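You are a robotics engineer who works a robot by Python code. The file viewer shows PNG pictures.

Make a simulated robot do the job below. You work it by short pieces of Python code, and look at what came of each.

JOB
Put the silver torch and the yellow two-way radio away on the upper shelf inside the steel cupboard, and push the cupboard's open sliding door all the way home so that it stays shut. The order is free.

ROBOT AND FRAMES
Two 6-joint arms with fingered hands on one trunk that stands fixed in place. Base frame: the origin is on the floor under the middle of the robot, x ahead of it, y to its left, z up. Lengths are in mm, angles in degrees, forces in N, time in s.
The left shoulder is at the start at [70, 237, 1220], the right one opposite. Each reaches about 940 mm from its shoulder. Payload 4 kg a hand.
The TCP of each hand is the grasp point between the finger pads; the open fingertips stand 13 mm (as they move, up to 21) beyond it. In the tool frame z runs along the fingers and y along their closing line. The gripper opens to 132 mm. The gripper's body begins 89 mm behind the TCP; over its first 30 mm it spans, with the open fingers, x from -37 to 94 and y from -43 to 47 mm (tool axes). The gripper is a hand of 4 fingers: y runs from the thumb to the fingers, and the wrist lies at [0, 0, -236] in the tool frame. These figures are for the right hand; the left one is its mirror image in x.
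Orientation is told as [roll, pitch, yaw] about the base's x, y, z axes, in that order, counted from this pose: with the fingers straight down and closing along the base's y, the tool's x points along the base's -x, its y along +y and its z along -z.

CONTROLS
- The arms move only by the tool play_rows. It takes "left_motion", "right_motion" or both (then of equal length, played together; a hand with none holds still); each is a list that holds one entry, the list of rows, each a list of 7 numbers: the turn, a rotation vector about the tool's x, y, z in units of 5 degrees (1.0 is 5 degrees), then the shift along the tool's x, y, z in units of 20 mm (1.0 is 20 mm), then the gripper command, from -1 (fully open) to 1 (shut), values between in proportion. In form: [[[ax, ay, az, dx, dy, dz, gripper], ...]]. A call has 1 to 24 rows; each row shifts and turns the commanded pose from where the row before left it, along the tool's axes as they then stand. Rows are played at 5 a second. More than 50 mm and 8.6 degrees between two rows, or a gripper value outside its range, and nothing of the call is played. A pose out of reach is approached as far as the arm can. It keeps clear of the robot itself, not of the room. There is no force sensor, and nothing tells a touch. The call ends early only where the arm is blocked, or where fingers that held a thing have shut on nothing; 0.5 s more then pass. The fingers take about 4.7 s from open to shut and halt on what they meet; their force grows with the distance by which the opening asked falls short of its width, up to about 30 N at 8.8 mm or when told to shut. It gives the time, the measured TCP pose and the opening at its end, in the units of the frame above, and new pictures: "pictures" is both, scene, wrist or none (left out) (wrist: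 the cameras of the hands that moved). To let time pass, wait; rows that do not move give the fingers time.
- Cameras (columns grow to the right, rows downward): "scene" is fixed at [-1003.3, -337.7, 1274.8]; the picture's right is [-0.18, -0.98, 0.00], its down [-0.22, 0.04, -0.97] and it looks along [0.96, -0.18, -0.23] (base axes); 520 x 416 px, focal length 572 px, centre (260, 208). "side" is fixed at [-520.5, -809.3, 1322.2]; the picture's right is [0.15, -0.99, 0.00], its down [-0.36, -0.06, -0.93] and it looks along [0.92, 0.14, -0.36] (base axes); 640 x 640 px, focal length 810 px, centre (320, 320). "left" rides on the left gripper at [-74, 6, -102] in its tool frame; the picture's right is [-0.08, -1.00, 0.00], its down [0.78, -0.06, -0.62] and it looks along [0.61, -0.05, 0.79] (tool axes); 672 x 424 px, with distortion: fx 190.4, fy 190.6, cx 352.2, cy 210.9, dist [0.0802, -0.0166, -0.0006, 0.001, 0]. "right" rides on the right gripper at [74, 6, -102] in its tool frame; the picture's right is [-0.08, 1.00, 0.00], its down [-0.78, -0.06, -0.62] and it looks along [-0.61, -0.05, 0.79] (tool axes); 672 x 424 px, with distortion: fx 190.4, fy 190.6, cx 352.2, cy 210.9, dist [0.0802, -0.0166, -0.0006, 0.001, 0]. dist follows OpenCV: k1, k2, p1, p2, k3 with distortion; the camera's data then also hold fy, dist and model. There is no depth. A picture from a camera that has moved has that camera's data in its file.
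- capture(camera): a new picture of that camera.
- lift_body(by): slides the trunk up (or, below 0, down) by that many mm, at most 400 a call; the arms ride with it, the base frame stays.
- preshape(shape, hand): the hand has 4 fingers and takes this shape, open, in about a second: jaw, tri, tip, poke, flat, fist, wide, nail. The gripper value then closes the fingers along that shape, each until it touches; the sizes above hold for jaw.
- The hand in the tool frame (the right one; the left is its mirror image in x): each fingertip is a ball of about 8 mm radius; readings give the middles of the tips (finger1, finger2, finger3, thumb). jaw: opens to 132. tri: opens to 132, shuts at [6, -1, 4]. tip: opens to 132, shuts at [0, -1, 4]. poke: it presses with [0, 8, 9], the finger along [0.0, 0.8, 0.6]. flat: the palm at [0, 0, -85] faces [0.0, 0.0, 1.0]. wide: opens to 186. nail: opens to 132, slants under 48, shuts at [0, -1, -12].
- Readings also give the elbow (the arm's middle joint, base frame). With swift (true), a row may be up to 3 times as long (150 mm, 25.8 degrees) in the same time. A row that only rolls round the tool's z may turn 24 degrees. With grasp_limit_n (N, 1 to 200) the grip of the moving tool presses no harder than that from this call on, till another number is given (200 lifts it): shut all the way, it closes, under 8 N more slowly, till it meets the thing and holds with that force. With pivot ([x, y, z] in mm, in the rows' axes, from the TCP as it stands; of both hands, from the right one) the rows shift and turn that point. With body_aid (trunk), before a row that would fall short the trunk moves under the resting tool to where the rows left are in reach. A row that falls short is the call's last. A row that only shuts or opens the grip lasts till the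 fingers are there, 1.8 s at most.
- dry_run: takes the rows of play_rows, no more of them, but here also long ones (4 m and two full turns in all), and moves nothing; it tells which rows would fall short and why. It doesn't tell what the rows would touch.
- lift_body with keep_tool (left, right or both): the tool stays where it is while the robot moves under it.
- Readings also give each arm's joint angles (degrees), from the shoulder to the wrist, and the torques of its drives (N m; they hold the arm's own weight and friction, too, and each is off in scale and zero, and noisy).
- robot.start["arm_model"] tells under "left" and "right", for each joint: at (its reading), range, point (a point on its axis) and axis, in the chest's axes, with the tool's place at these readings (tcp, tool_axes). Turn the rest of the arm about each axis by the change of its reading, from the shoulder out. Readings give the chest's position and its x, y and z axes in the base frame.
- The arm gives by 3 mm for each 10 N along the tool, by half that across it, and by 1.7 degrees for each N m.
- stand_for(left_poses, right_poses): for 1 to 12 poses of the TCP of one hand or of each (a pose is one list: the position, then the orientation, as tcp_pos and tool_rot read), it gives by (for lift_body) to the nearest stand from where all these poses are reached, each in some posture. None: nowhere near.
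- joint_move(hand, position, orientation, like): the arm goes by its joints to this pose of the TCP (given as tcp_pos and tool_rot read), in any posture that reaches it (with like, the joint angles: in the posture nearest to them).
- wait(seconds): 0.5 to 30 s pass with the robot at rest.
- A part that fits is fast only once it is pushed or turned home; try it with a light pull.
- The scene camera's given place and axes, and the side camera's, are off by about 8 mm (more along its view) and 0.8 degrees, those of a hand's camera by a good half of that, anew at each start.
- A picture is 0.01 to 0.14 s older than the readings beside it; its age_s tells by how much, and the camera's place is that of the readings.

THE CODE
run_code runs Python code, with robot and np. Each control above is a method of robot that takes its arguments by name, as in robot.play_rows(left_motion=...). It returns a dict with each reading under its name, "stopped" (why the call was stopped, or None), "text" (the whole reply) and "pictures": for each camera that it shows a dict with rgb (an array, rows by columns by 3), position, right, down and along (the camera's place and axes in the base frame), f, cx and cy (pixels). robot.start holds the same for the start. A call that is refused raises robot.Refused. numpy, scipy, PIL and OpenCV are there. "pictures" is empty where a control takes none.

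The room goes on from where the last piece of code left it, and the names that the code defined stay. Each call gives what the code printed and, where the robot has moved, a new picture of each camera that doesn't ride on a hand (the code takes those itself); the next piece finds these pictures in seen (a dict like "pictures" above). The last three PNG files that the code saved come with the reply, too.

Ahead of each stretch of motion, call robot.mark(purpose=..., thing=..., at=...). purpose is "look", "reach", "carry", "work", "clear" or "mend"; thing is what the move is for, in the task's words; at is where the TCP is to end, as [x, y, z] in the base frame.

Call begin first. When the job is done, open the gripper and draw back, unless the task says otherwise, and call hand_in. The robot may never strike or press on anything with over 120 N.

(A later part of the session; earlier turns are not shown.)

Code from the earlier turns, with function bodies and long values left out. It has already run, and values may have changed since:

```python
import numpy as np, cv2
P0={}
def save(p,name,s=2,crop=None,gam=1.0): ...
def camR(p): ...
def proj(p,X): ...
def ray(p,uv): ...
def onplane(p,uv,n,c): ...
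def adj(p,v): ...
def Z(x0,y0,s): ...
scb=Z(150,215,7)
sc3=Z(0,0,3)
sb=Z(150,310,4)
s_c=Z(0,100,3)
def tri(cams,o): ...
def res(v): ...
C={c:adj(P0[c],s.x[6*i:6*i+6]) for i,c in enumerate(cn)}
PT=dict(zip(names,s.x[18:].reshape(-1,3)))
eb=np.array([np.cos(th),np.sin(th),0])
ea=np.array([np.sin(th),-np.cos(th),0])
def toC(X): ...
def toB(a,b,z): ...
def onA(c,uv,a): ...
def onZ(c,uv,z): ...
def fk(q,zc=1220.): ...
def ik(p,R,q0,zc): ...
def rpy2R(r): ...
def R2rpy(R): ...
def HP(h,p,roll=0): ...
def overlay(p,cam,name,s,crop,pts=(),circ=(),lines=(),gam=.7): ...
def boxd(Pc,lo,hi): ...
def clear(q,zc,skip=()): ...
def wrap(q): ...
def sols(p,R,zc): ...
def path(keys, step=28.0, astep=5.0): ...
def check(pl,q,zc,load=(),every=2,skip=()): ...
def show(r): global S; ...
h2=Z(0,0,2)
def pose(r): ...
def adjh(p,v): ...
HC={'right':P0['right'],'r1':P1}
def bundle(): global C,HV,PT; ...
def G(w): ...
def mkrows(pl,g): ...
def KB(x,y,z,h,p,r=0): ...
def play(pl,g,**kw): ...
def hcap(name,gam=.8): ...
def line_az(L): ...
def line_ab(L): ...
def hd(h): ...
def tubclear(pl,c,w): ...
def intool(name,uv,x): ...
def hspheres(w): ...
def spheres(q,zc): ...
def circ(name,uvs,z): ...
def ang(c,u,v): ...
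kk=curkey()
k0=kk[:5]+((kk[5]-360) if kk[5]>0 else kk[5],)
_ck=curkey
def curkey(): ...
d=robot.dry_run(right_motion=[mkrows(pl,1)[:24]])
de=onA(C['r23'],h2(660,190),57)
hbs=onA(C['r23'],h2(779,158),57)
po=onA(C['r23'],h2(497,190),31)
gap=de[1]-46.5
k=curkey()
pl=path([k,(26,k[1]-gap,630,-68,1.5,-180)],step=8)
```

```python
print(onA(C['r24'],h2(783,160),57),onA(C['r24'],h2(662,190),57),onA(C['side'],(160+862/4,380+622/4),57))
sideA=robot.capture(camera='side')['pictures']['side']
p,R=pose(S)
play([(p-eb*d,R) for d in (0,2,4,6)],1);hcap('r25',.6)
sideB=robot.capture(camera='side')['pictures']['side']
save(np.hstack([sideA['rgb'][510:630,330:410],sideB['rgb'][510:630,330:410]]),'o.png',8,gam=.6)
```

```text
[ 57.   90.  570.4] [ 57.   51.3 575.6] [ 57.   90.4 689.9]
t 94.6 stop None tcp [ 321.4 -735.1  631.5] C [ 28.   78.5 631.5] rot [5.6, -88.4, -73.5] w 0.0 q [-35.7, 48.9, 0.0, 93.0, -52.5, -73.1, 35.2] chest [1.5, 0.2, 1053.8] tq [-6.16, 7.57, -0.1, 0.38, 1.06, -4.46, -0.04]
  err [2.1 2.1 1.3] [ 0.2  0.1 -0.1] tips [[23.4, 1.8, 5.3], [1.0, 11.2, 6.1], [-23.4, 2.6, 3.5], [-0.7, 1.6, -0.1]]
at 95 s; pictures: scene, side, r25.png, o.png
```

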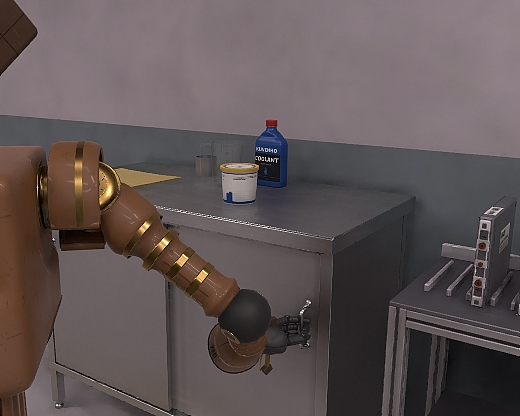

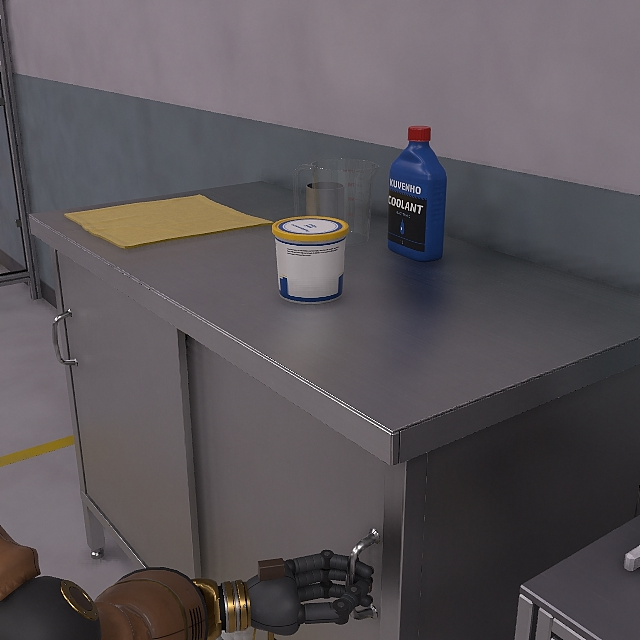

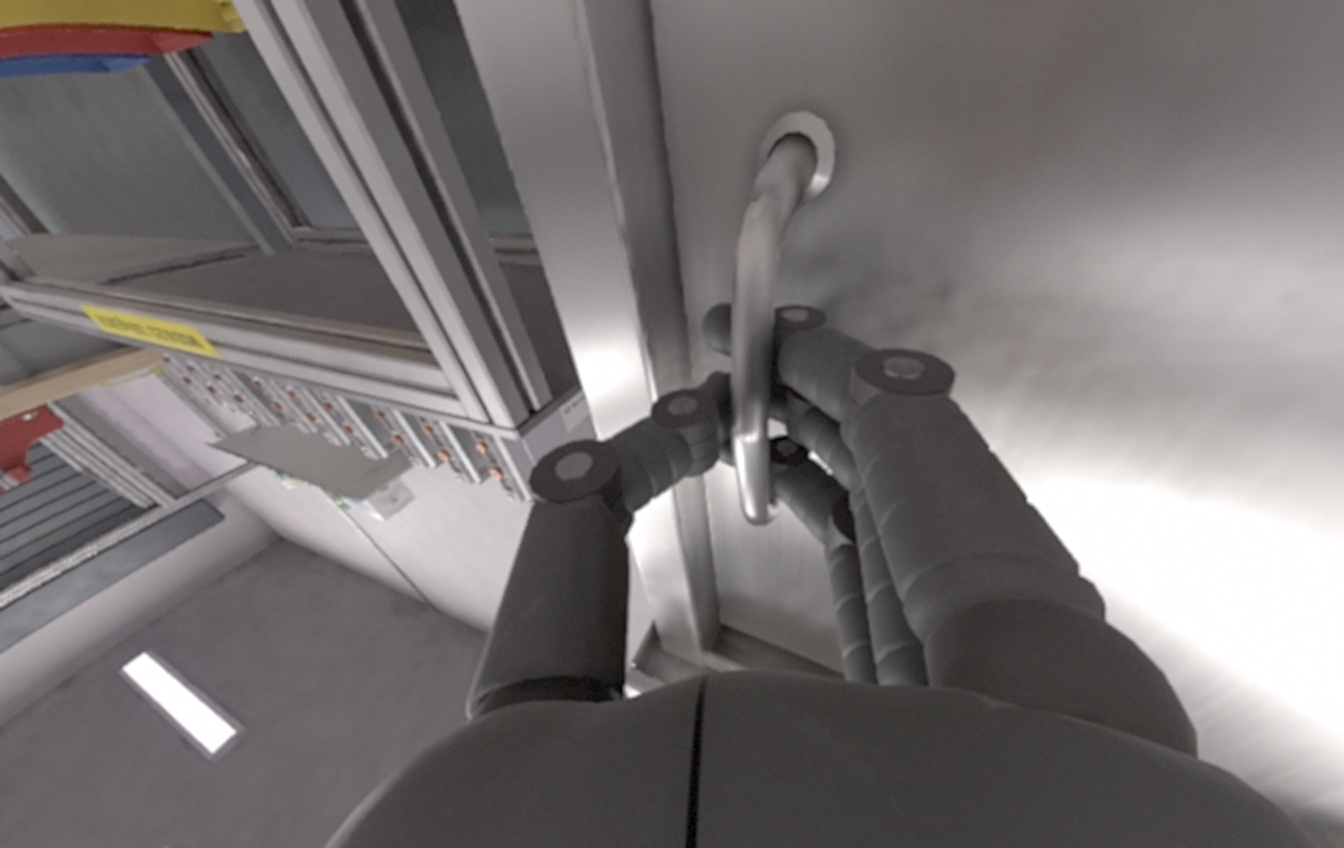

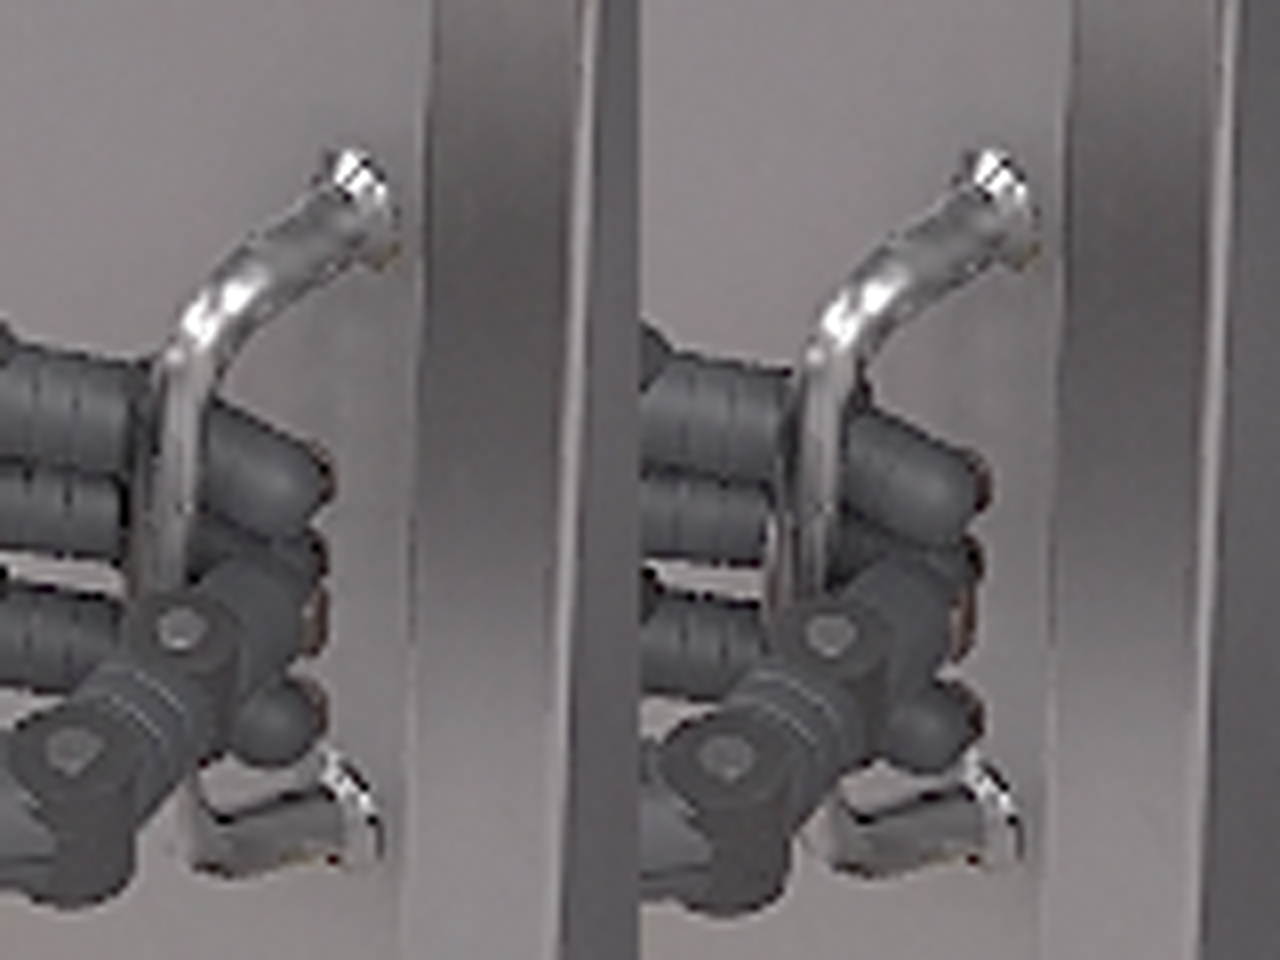

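```python
a=np.hstack([HC['r23']['rgb'][20:160,180:350],HC['r25']['rgb'][20:160,220:390]]);save(a,'o.png',4.5,gam=.7)
def profile(name,z,b0,b1,aa):
    im=HC[name]['rgb'].astype(np.float32).mean(2);bs=np.arange(b0,b1,.25)
    return bs,np.mean([cv2.remap(im,*(proj(C[name],np.array([toB(aa,b,zz) for b in bs]))-.5).astype(np.float32).T[:,None,:],cv2.INTER_LINEAR)[0] for zz in z],0)
bs,pr=profile('r25',np.arange(540,590,3),44,58,57);print(np.c_[bs,pr][::2].T)
print('outer',line_ab([('r23',h2(419,190)),('r25',h2(516,190)),('side',sb(1013,900)),('scene',scb(1262,700))]))
print('inner front',line_ab([('r23',h2(497,190)),('r25',h2(613,190)),('r7',h2(1100,180)),('side',sb(930,900)),('scene',scb(1178,700))]))
print('inner rear',line_ab([('r23',h2(573,190)),('r7',h2(1100,117)),('r8',h2(1200,521))]),onA(C['r23'],h2(573,190),70),onA(C['r23'],h2(573,190),75),onA(C['r23'],h2(573,190),80))
print('left',toC(PT['h2T']),toC(PT['h2B']),onZ(C['side'],s_c(88,345),896.3),onZ(C['scene'],(26,183),896.3),onA(C['side'],s_c(225,950),36),onA(C['scene'],sc3(155,950),36))
save(HC['r25'],'o2.png',10,crop=(290,260,410,345),gam=.7)
save(P0['scene'],'o3.png',8,crop=(30,230,90,400),gam=.7)
```

```text
[[44.  44.5 45.  45.5 46.  46.5 47.  47.5 48.  48.5 49.  49.5 50.  50.5 51.  51.5 52.  52.5 53.  53.5 54.  54.5 55.  55.5 56.  56.5 57.  57.5]
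 [44.1 43.3 42.1 40.3 38.  35.6 33.1 30.6 28.1 25.9 23.9 23.2 26.8 34.8 43.  47.8 49.5 50.4 51.6 52.5 53.8 54.8 55.8 56.3 56.8 57.1 57.2 57.3]]
outer (array([31.3, 12.2]), array([ 0. ,  0.1,  0.3, -0.3]))
inner front (array([30.2, 46.4]), array([-0.6, -0.5,  1. , -0.2,  0.6]))
inner rear (array([39.4, 77.8]), array([ 7.9, -9.6,  3.3])) [ 70.   41.9 577.7] [ 75.   37.7 578.2] [ 80.   33.6 578.7]
left [  36.6 1117.1  686.4] [  36.8 1116.4  566.9] [   1.6 1197.7  896.3] [ -15.8 1172.9  896.3] [  36.  1170.6  405.1] [  36.  1159.4  382.1]
at 95 s; pictures: o.png, o2.png, o3.png
```

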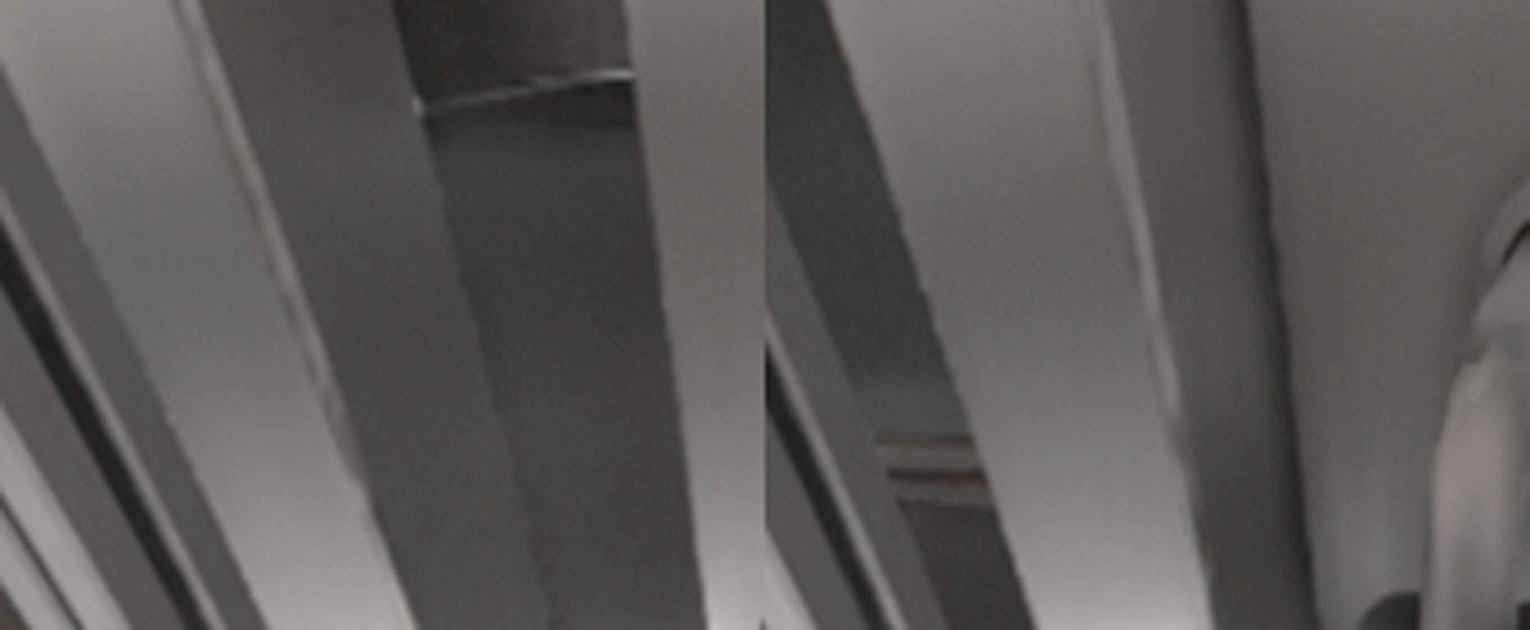

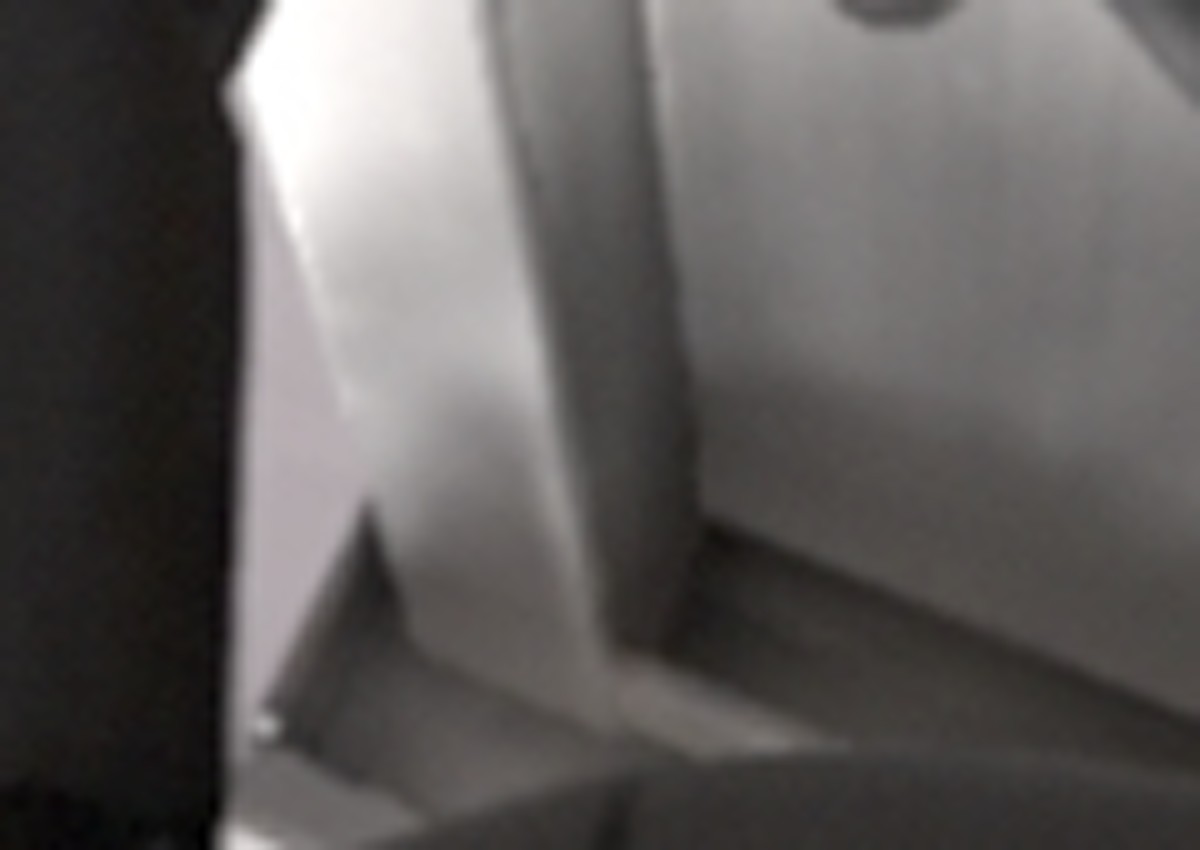

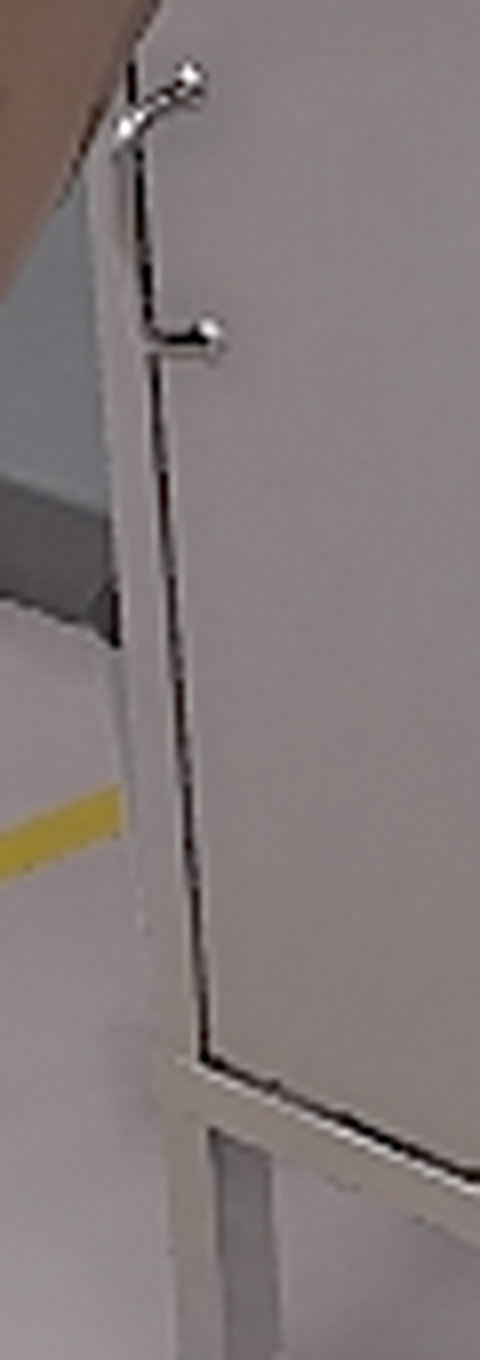

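```python
print(onA(C['r25'],h2(799,157),57))
p,R=pose(S)
play([(p-eb*d,R) for d in (0,3,6,9,11)],1);hcap('r26',.6)
sideC=robot.capture(camera='side')['pictures']['side']
save(np.hstack([sideA['rgb'][510:630,330:410],sideC['rgb'][510:630,330:410]]),'o.png',8,gam=.6)
bs,pr=profile('r26',np.arange(540,590,3),44,58,57);print(np.c_[bs,pr][::2].T)
```

```text
[ 57.   90.1 569.5]
t 95.9 stop None tcp [ 316.  -739.   631.1] C [ 26.9  71.9 631.1] rot [5.1, -88.5, -72.8] w 0.0 q [-36.7, 49.7, 0.0, 93.1, -51.9, -73.2, 36.2] chest [3.0, -1.0, 1054.5] tq [-8.83, 9.07, 0.03, -5.71, 2.1, -6.96, 0.08]
  err [ 2.4  3.9 -0.4] [-0.1 -0.   0.2] tips [[22.9, 6.1, 5.3], [0.3, 12.0, 6.9], [-23.2, 4.6, 3.5], [0.1, 3.8, -1.7]]
[[44.  44.5 45.  45.5 46.  46.5 47.  47.5 48.  48.5 49.  49.5 50.  50.5 51.  51.5 52.  52.5 53.  53.5 54.  54.5 55.  55.5 56.  56.5 57.  57.5]
 [45.1 44.4 42.9 40.9 38.6 35.7 32.9 30.2 27.5 25.3 24.4 26.9 34.8 44.3 49.9 51.7 52.8 53.7 54.7 55.9 57.3 58.3 59.  59.6 59.8 59.7 59.5 59.6]]
at 96 s; pictures: scene, side, r26.png, o.png
```

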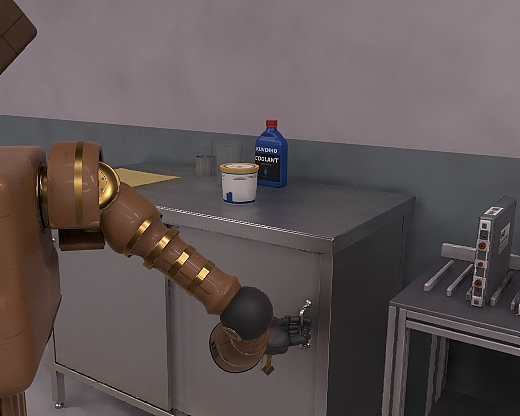

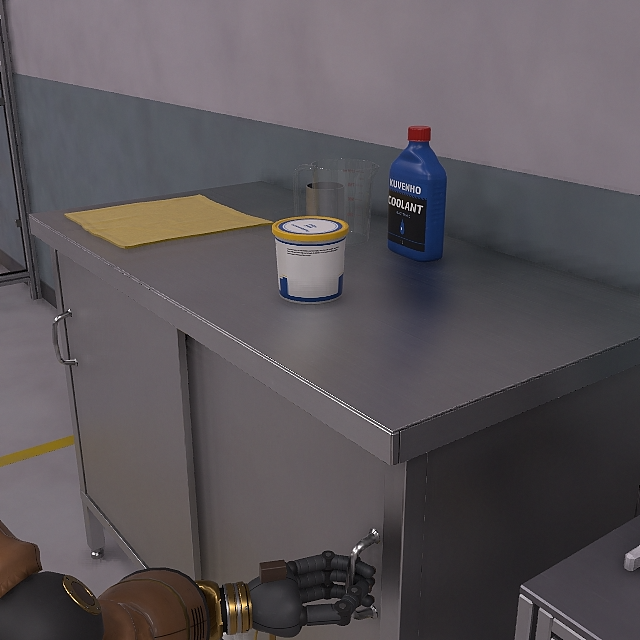

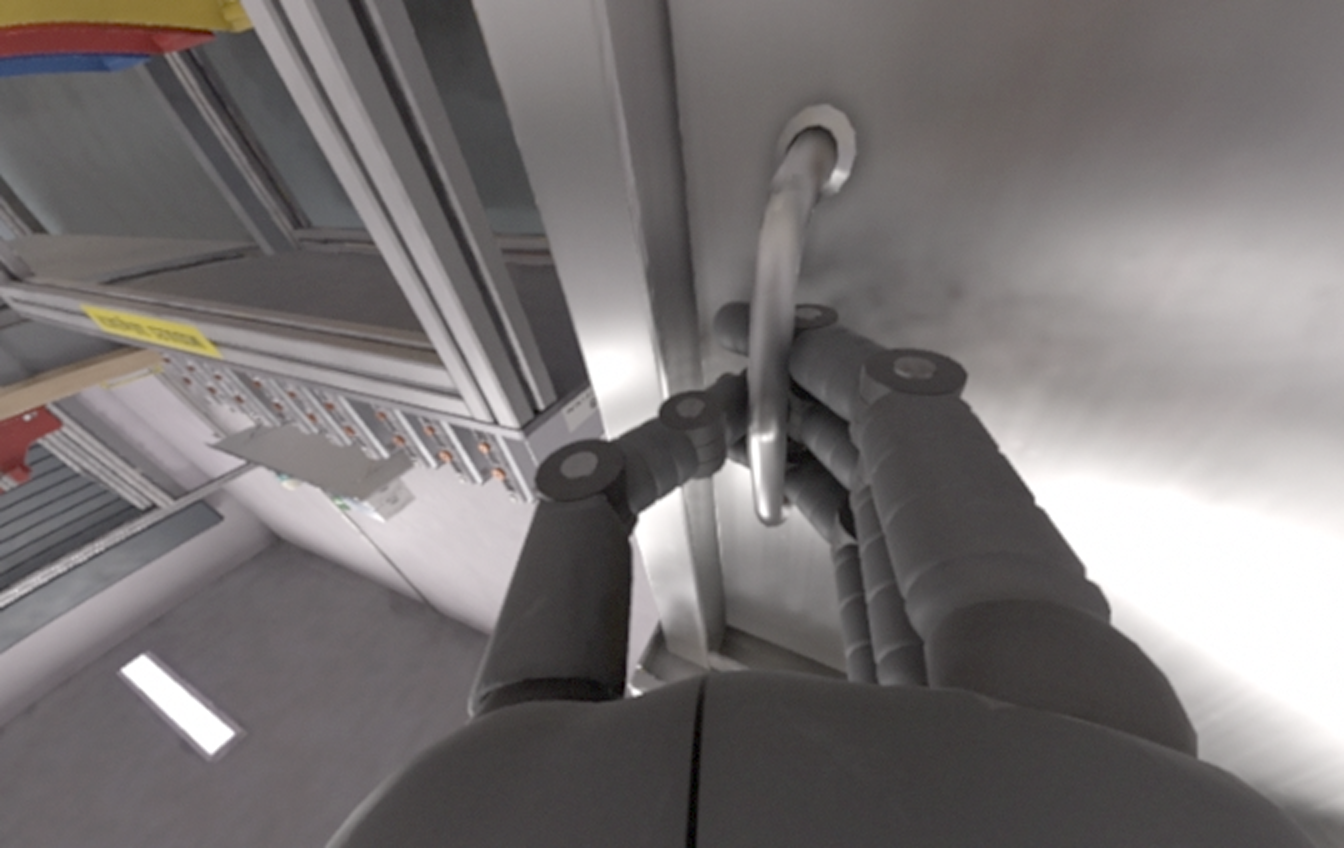

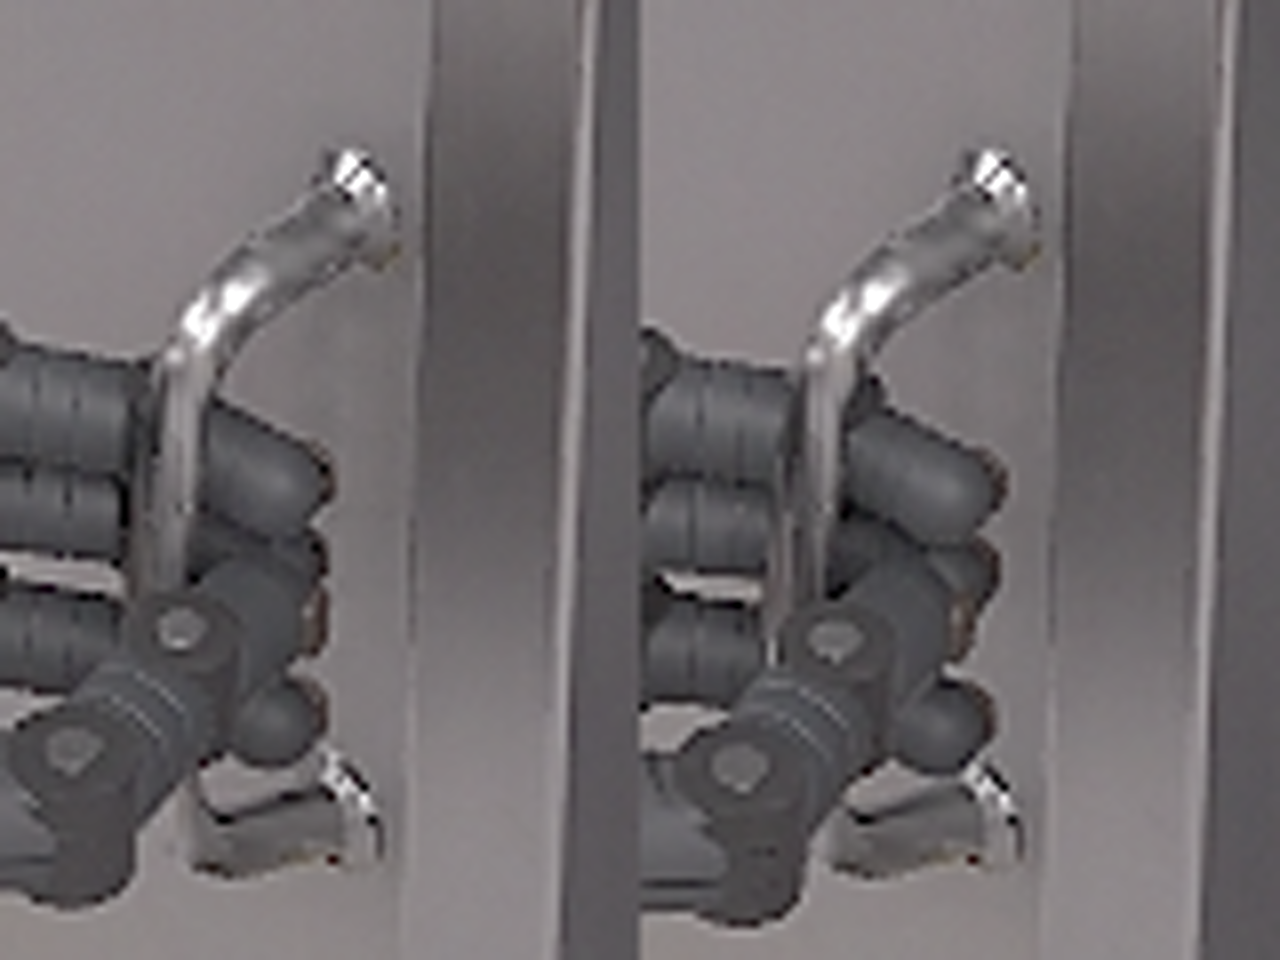

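```python
robot.mark(purpose='clear',thing="cupboard's sliding door",at=toB(-95,190,630).tolist())
p,R=pose(S)
pe=p+eb*14-ea*2
play([(p,R),(p+eb*4,R),(p+eb*8,R),(p+eb*11-ea,R),(pe,R),(pe,R)],G(32));hcap('r27',.6);
```

```text
t 97.5 stop None tcp [ 314.3 -732.8  629.6] C [ 21.3  75.1 629.6] rot [-5.1, -88.4, -62.7] w 31.5 q [-36.7, 48.8, 0.0, 93.7, -52.5, -73.7, 35.2] chest [0.2, -0.4, 1054.2] tq [1.52, 13.68, -0.11, 4.85, -0.86, -0.62, 0.04]
  err [-10.2  -5.1  -1.5] [-0.   0.3 -0.1] tips [[22.9, 23.9, 6.0], [-0.4, 24.7, 5.9], [-23.1, 24.2, 4.9], [1.0, -25.8, 4.1]]
at 98 s; pictures: scene, side, r27.png
```

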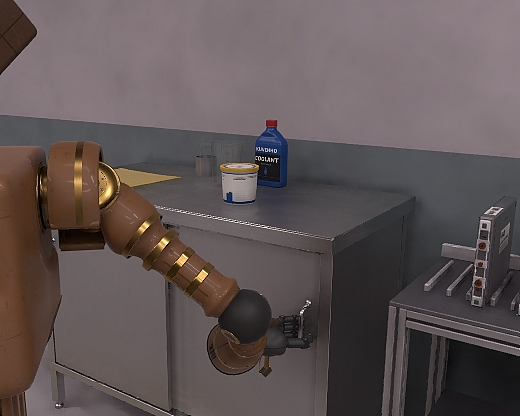

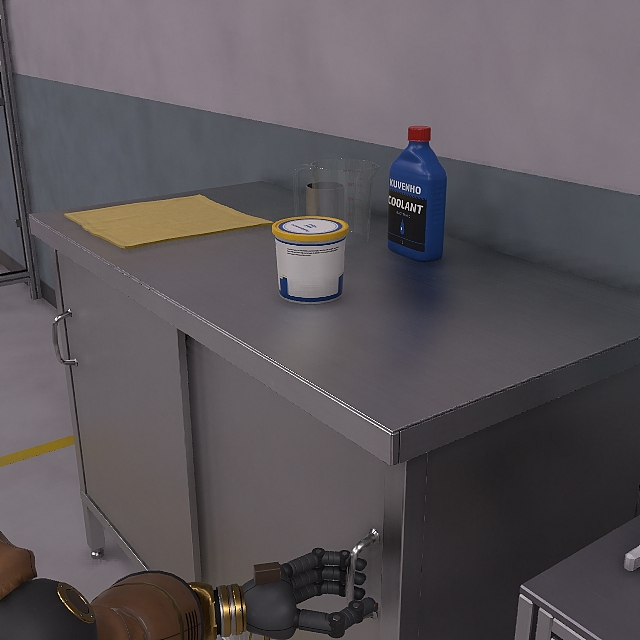

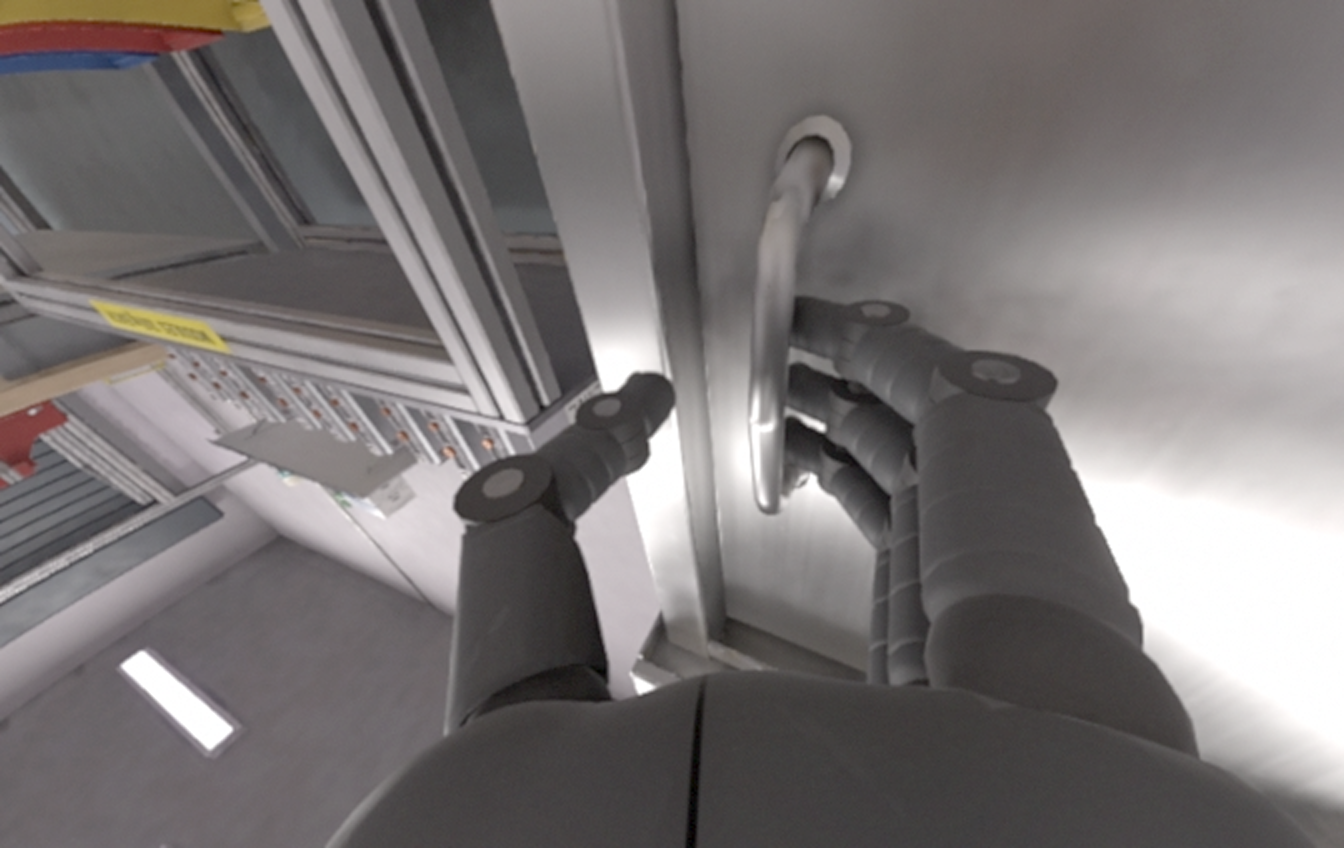

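```python
pl=path([curkey(),(12,89,630,-68,1.5,-180),(-25,110,630,-68,1.5,-180),(-90,165,632,-68,1.5,-180)],step=19)
check(pl,np.array(S['right_joint angles']),1055,every=4)
g=[G(36)]*2+[-1]*(len(pl)-3)
pl=pl+[pl[-1]];g=g+[-1]
d=robot.dry_run(right_motion=[mkrows(pl,g)]);print(d['text'])
if 'every row is in reach' in d['text']:
    play(pl,g);show(robot.wait(seconds=2));hcap('r28',.6)
    sideD=robot.capture(camera='side')['pictures']['side']
    save(np.hstack([sideC['rgb'][510:630,330:410],sideD['rgb'][510:630,330:410]]),'o.png',8,gam=.6)
    save(np.vstack([P0['side']['rgb'][110:380,20:470],sideD['rgb'][110:380,20:470]]),'cmp.png',2.5,gam=.8)
```

```text
0 [ 21.  75. 630.] [-37.  49.  93. -53. -73.  35.] 0 [(89, 'post', 'hand'), (102, 'wall', 'hand')] 
4 [-20. 107. 630.] [-37.  43. 100. -57. -77.  30.] 0 [(142, 'post', 'hand'), (154, 'wall', 'hand')] 
8 [-77. 152. 631.] [-38.  32. 107. -66. -78.  23.] 0 [(214, 'post', 'hand'), (227, 'wall', 'hand')] 
10 [-90. 165. 632.] [-37.  29. 108. -69. -78.  21.] 0 [(232, 'post', 'hand'), (242, 'top', 'hand')] 
every row is in reach
right fingertips at the last pose, as now bent (base frame): [[324.0, -586.0, 608.0], [325.0, -586.0, 631.0], [324.0, -586.0, 654.0], [277.0, -603.0, 632.0]]
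t 100.0 stop None tcp [ 299.4 -589.2  632. ] C [-90.8 166.1 632. ] rot [-4.1, -88.3, -63.9] w 131.8 q [-37.6, 28.5, 0.0, 108.8, -69.0, -77.7, 20.7] chest [0.1, -0.4, 1054.2] tq [-1.07, 9.15, -0.12, 7.67, -0.95, -0.37, 0.15]
  err [0.2 1.3 0. ] [0.1 0.2 0. ] tips [[22.9, 74.0, 4.6], [-0.1, 72.8, 5.0], [-23.3, 74.0, 4.8], [-0.3, -75.8, 4.4]]
t 102.0 stop None tcp [ 299.5 -589.3  631.6] C [-90.6 166.1 631.6] rot [-4.6, -88.3, -63.9] w 131.8 q [-37.2, 28.3, 0.0, 108.6, -69.0, -78.0, 20.4] chest [0.1, -0.4, 1054.2] tq [-0.55, 8.52, -0.26, 8.01, -0.92, -0.46, 0.09]
at 102 s; pictures: scene, side, r28.png, o.png, cmp.png
```

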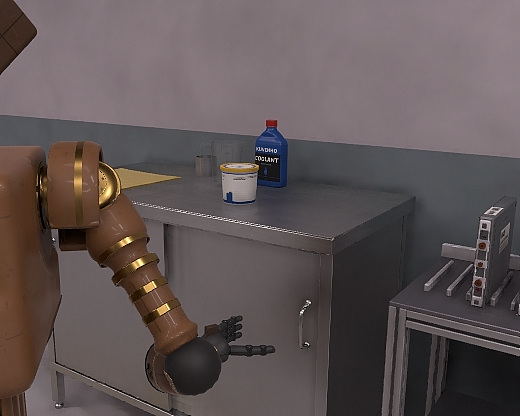

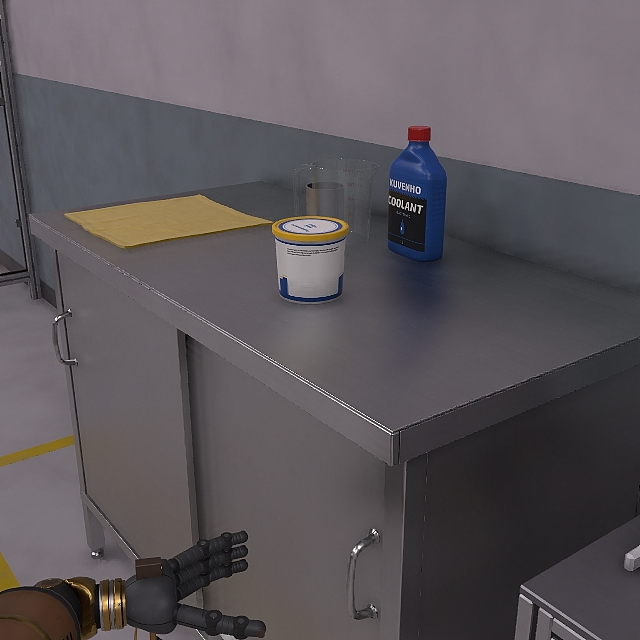

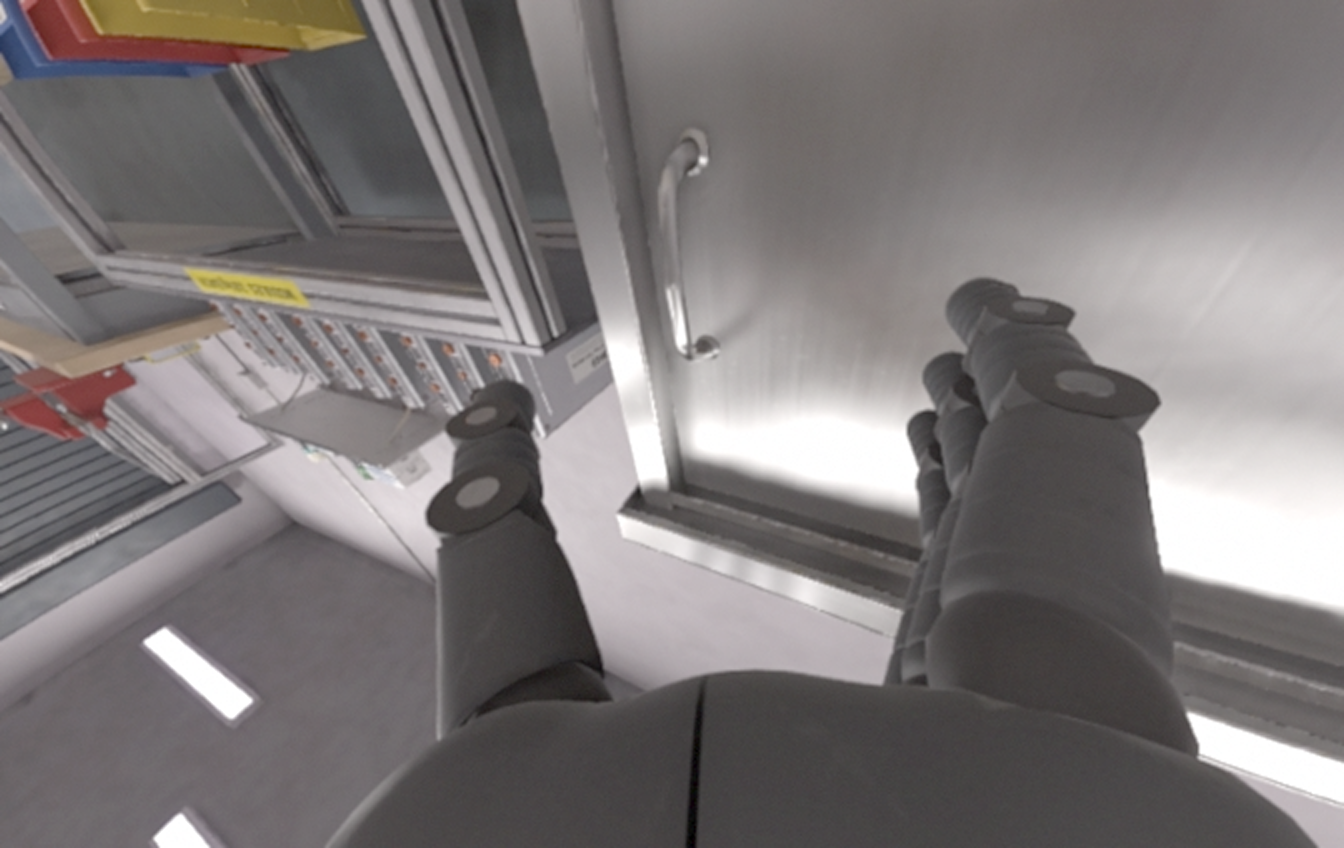

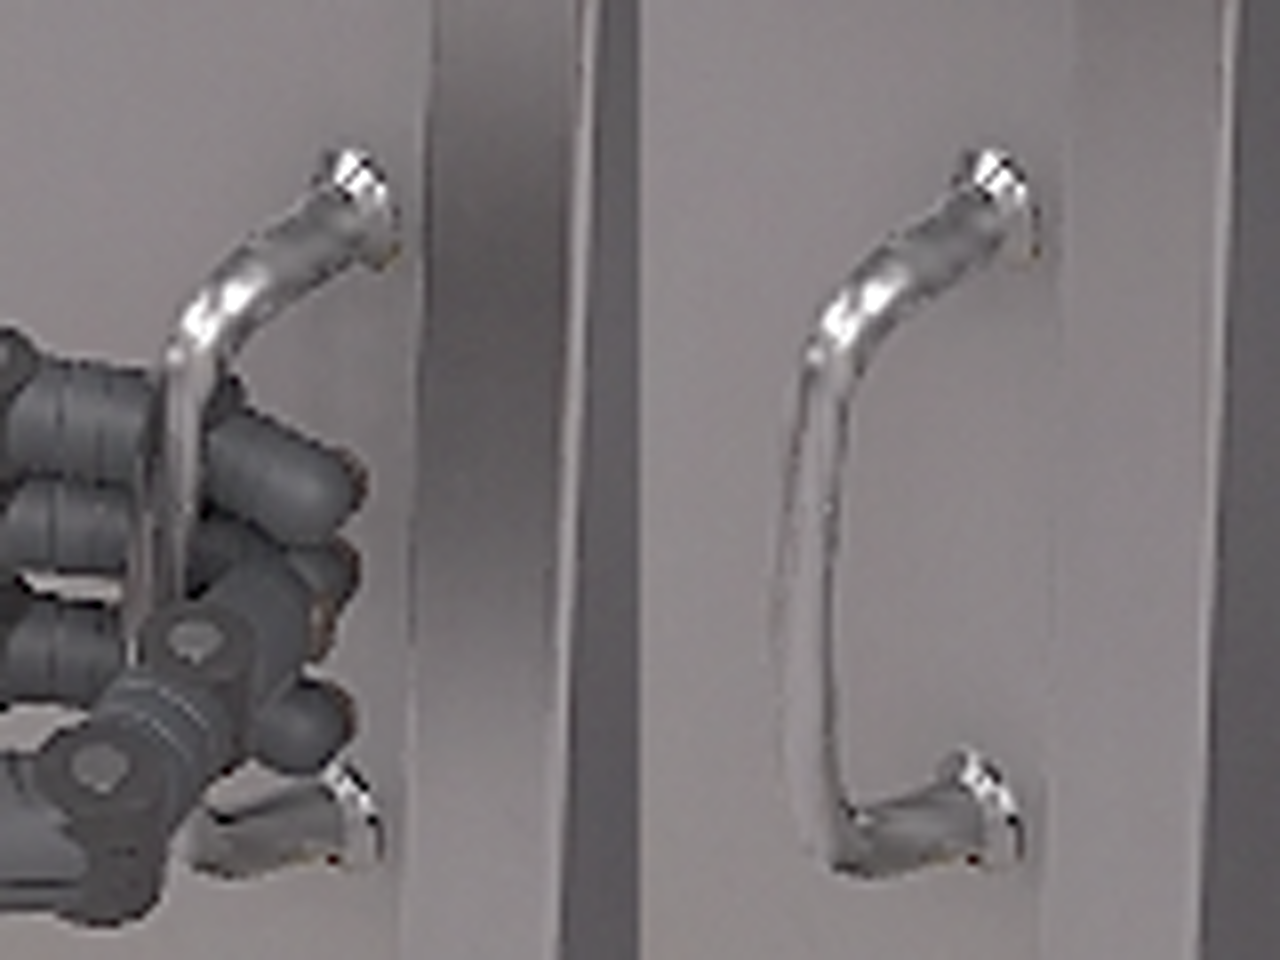

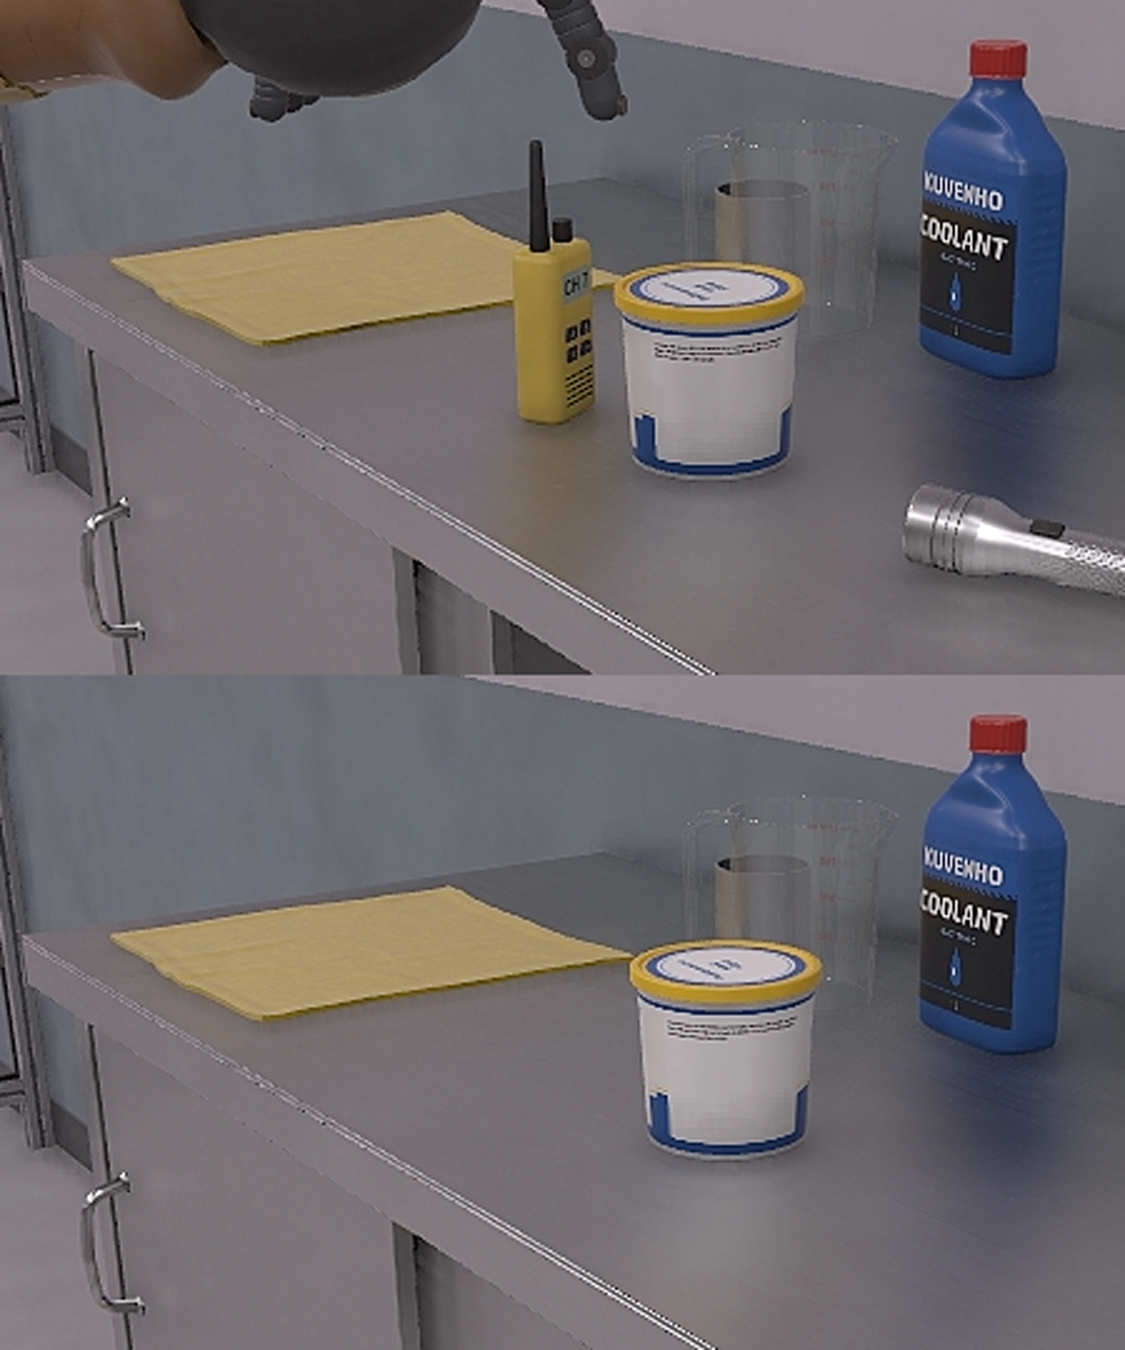

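Request:
hand_in()

```text
Handed in.
```

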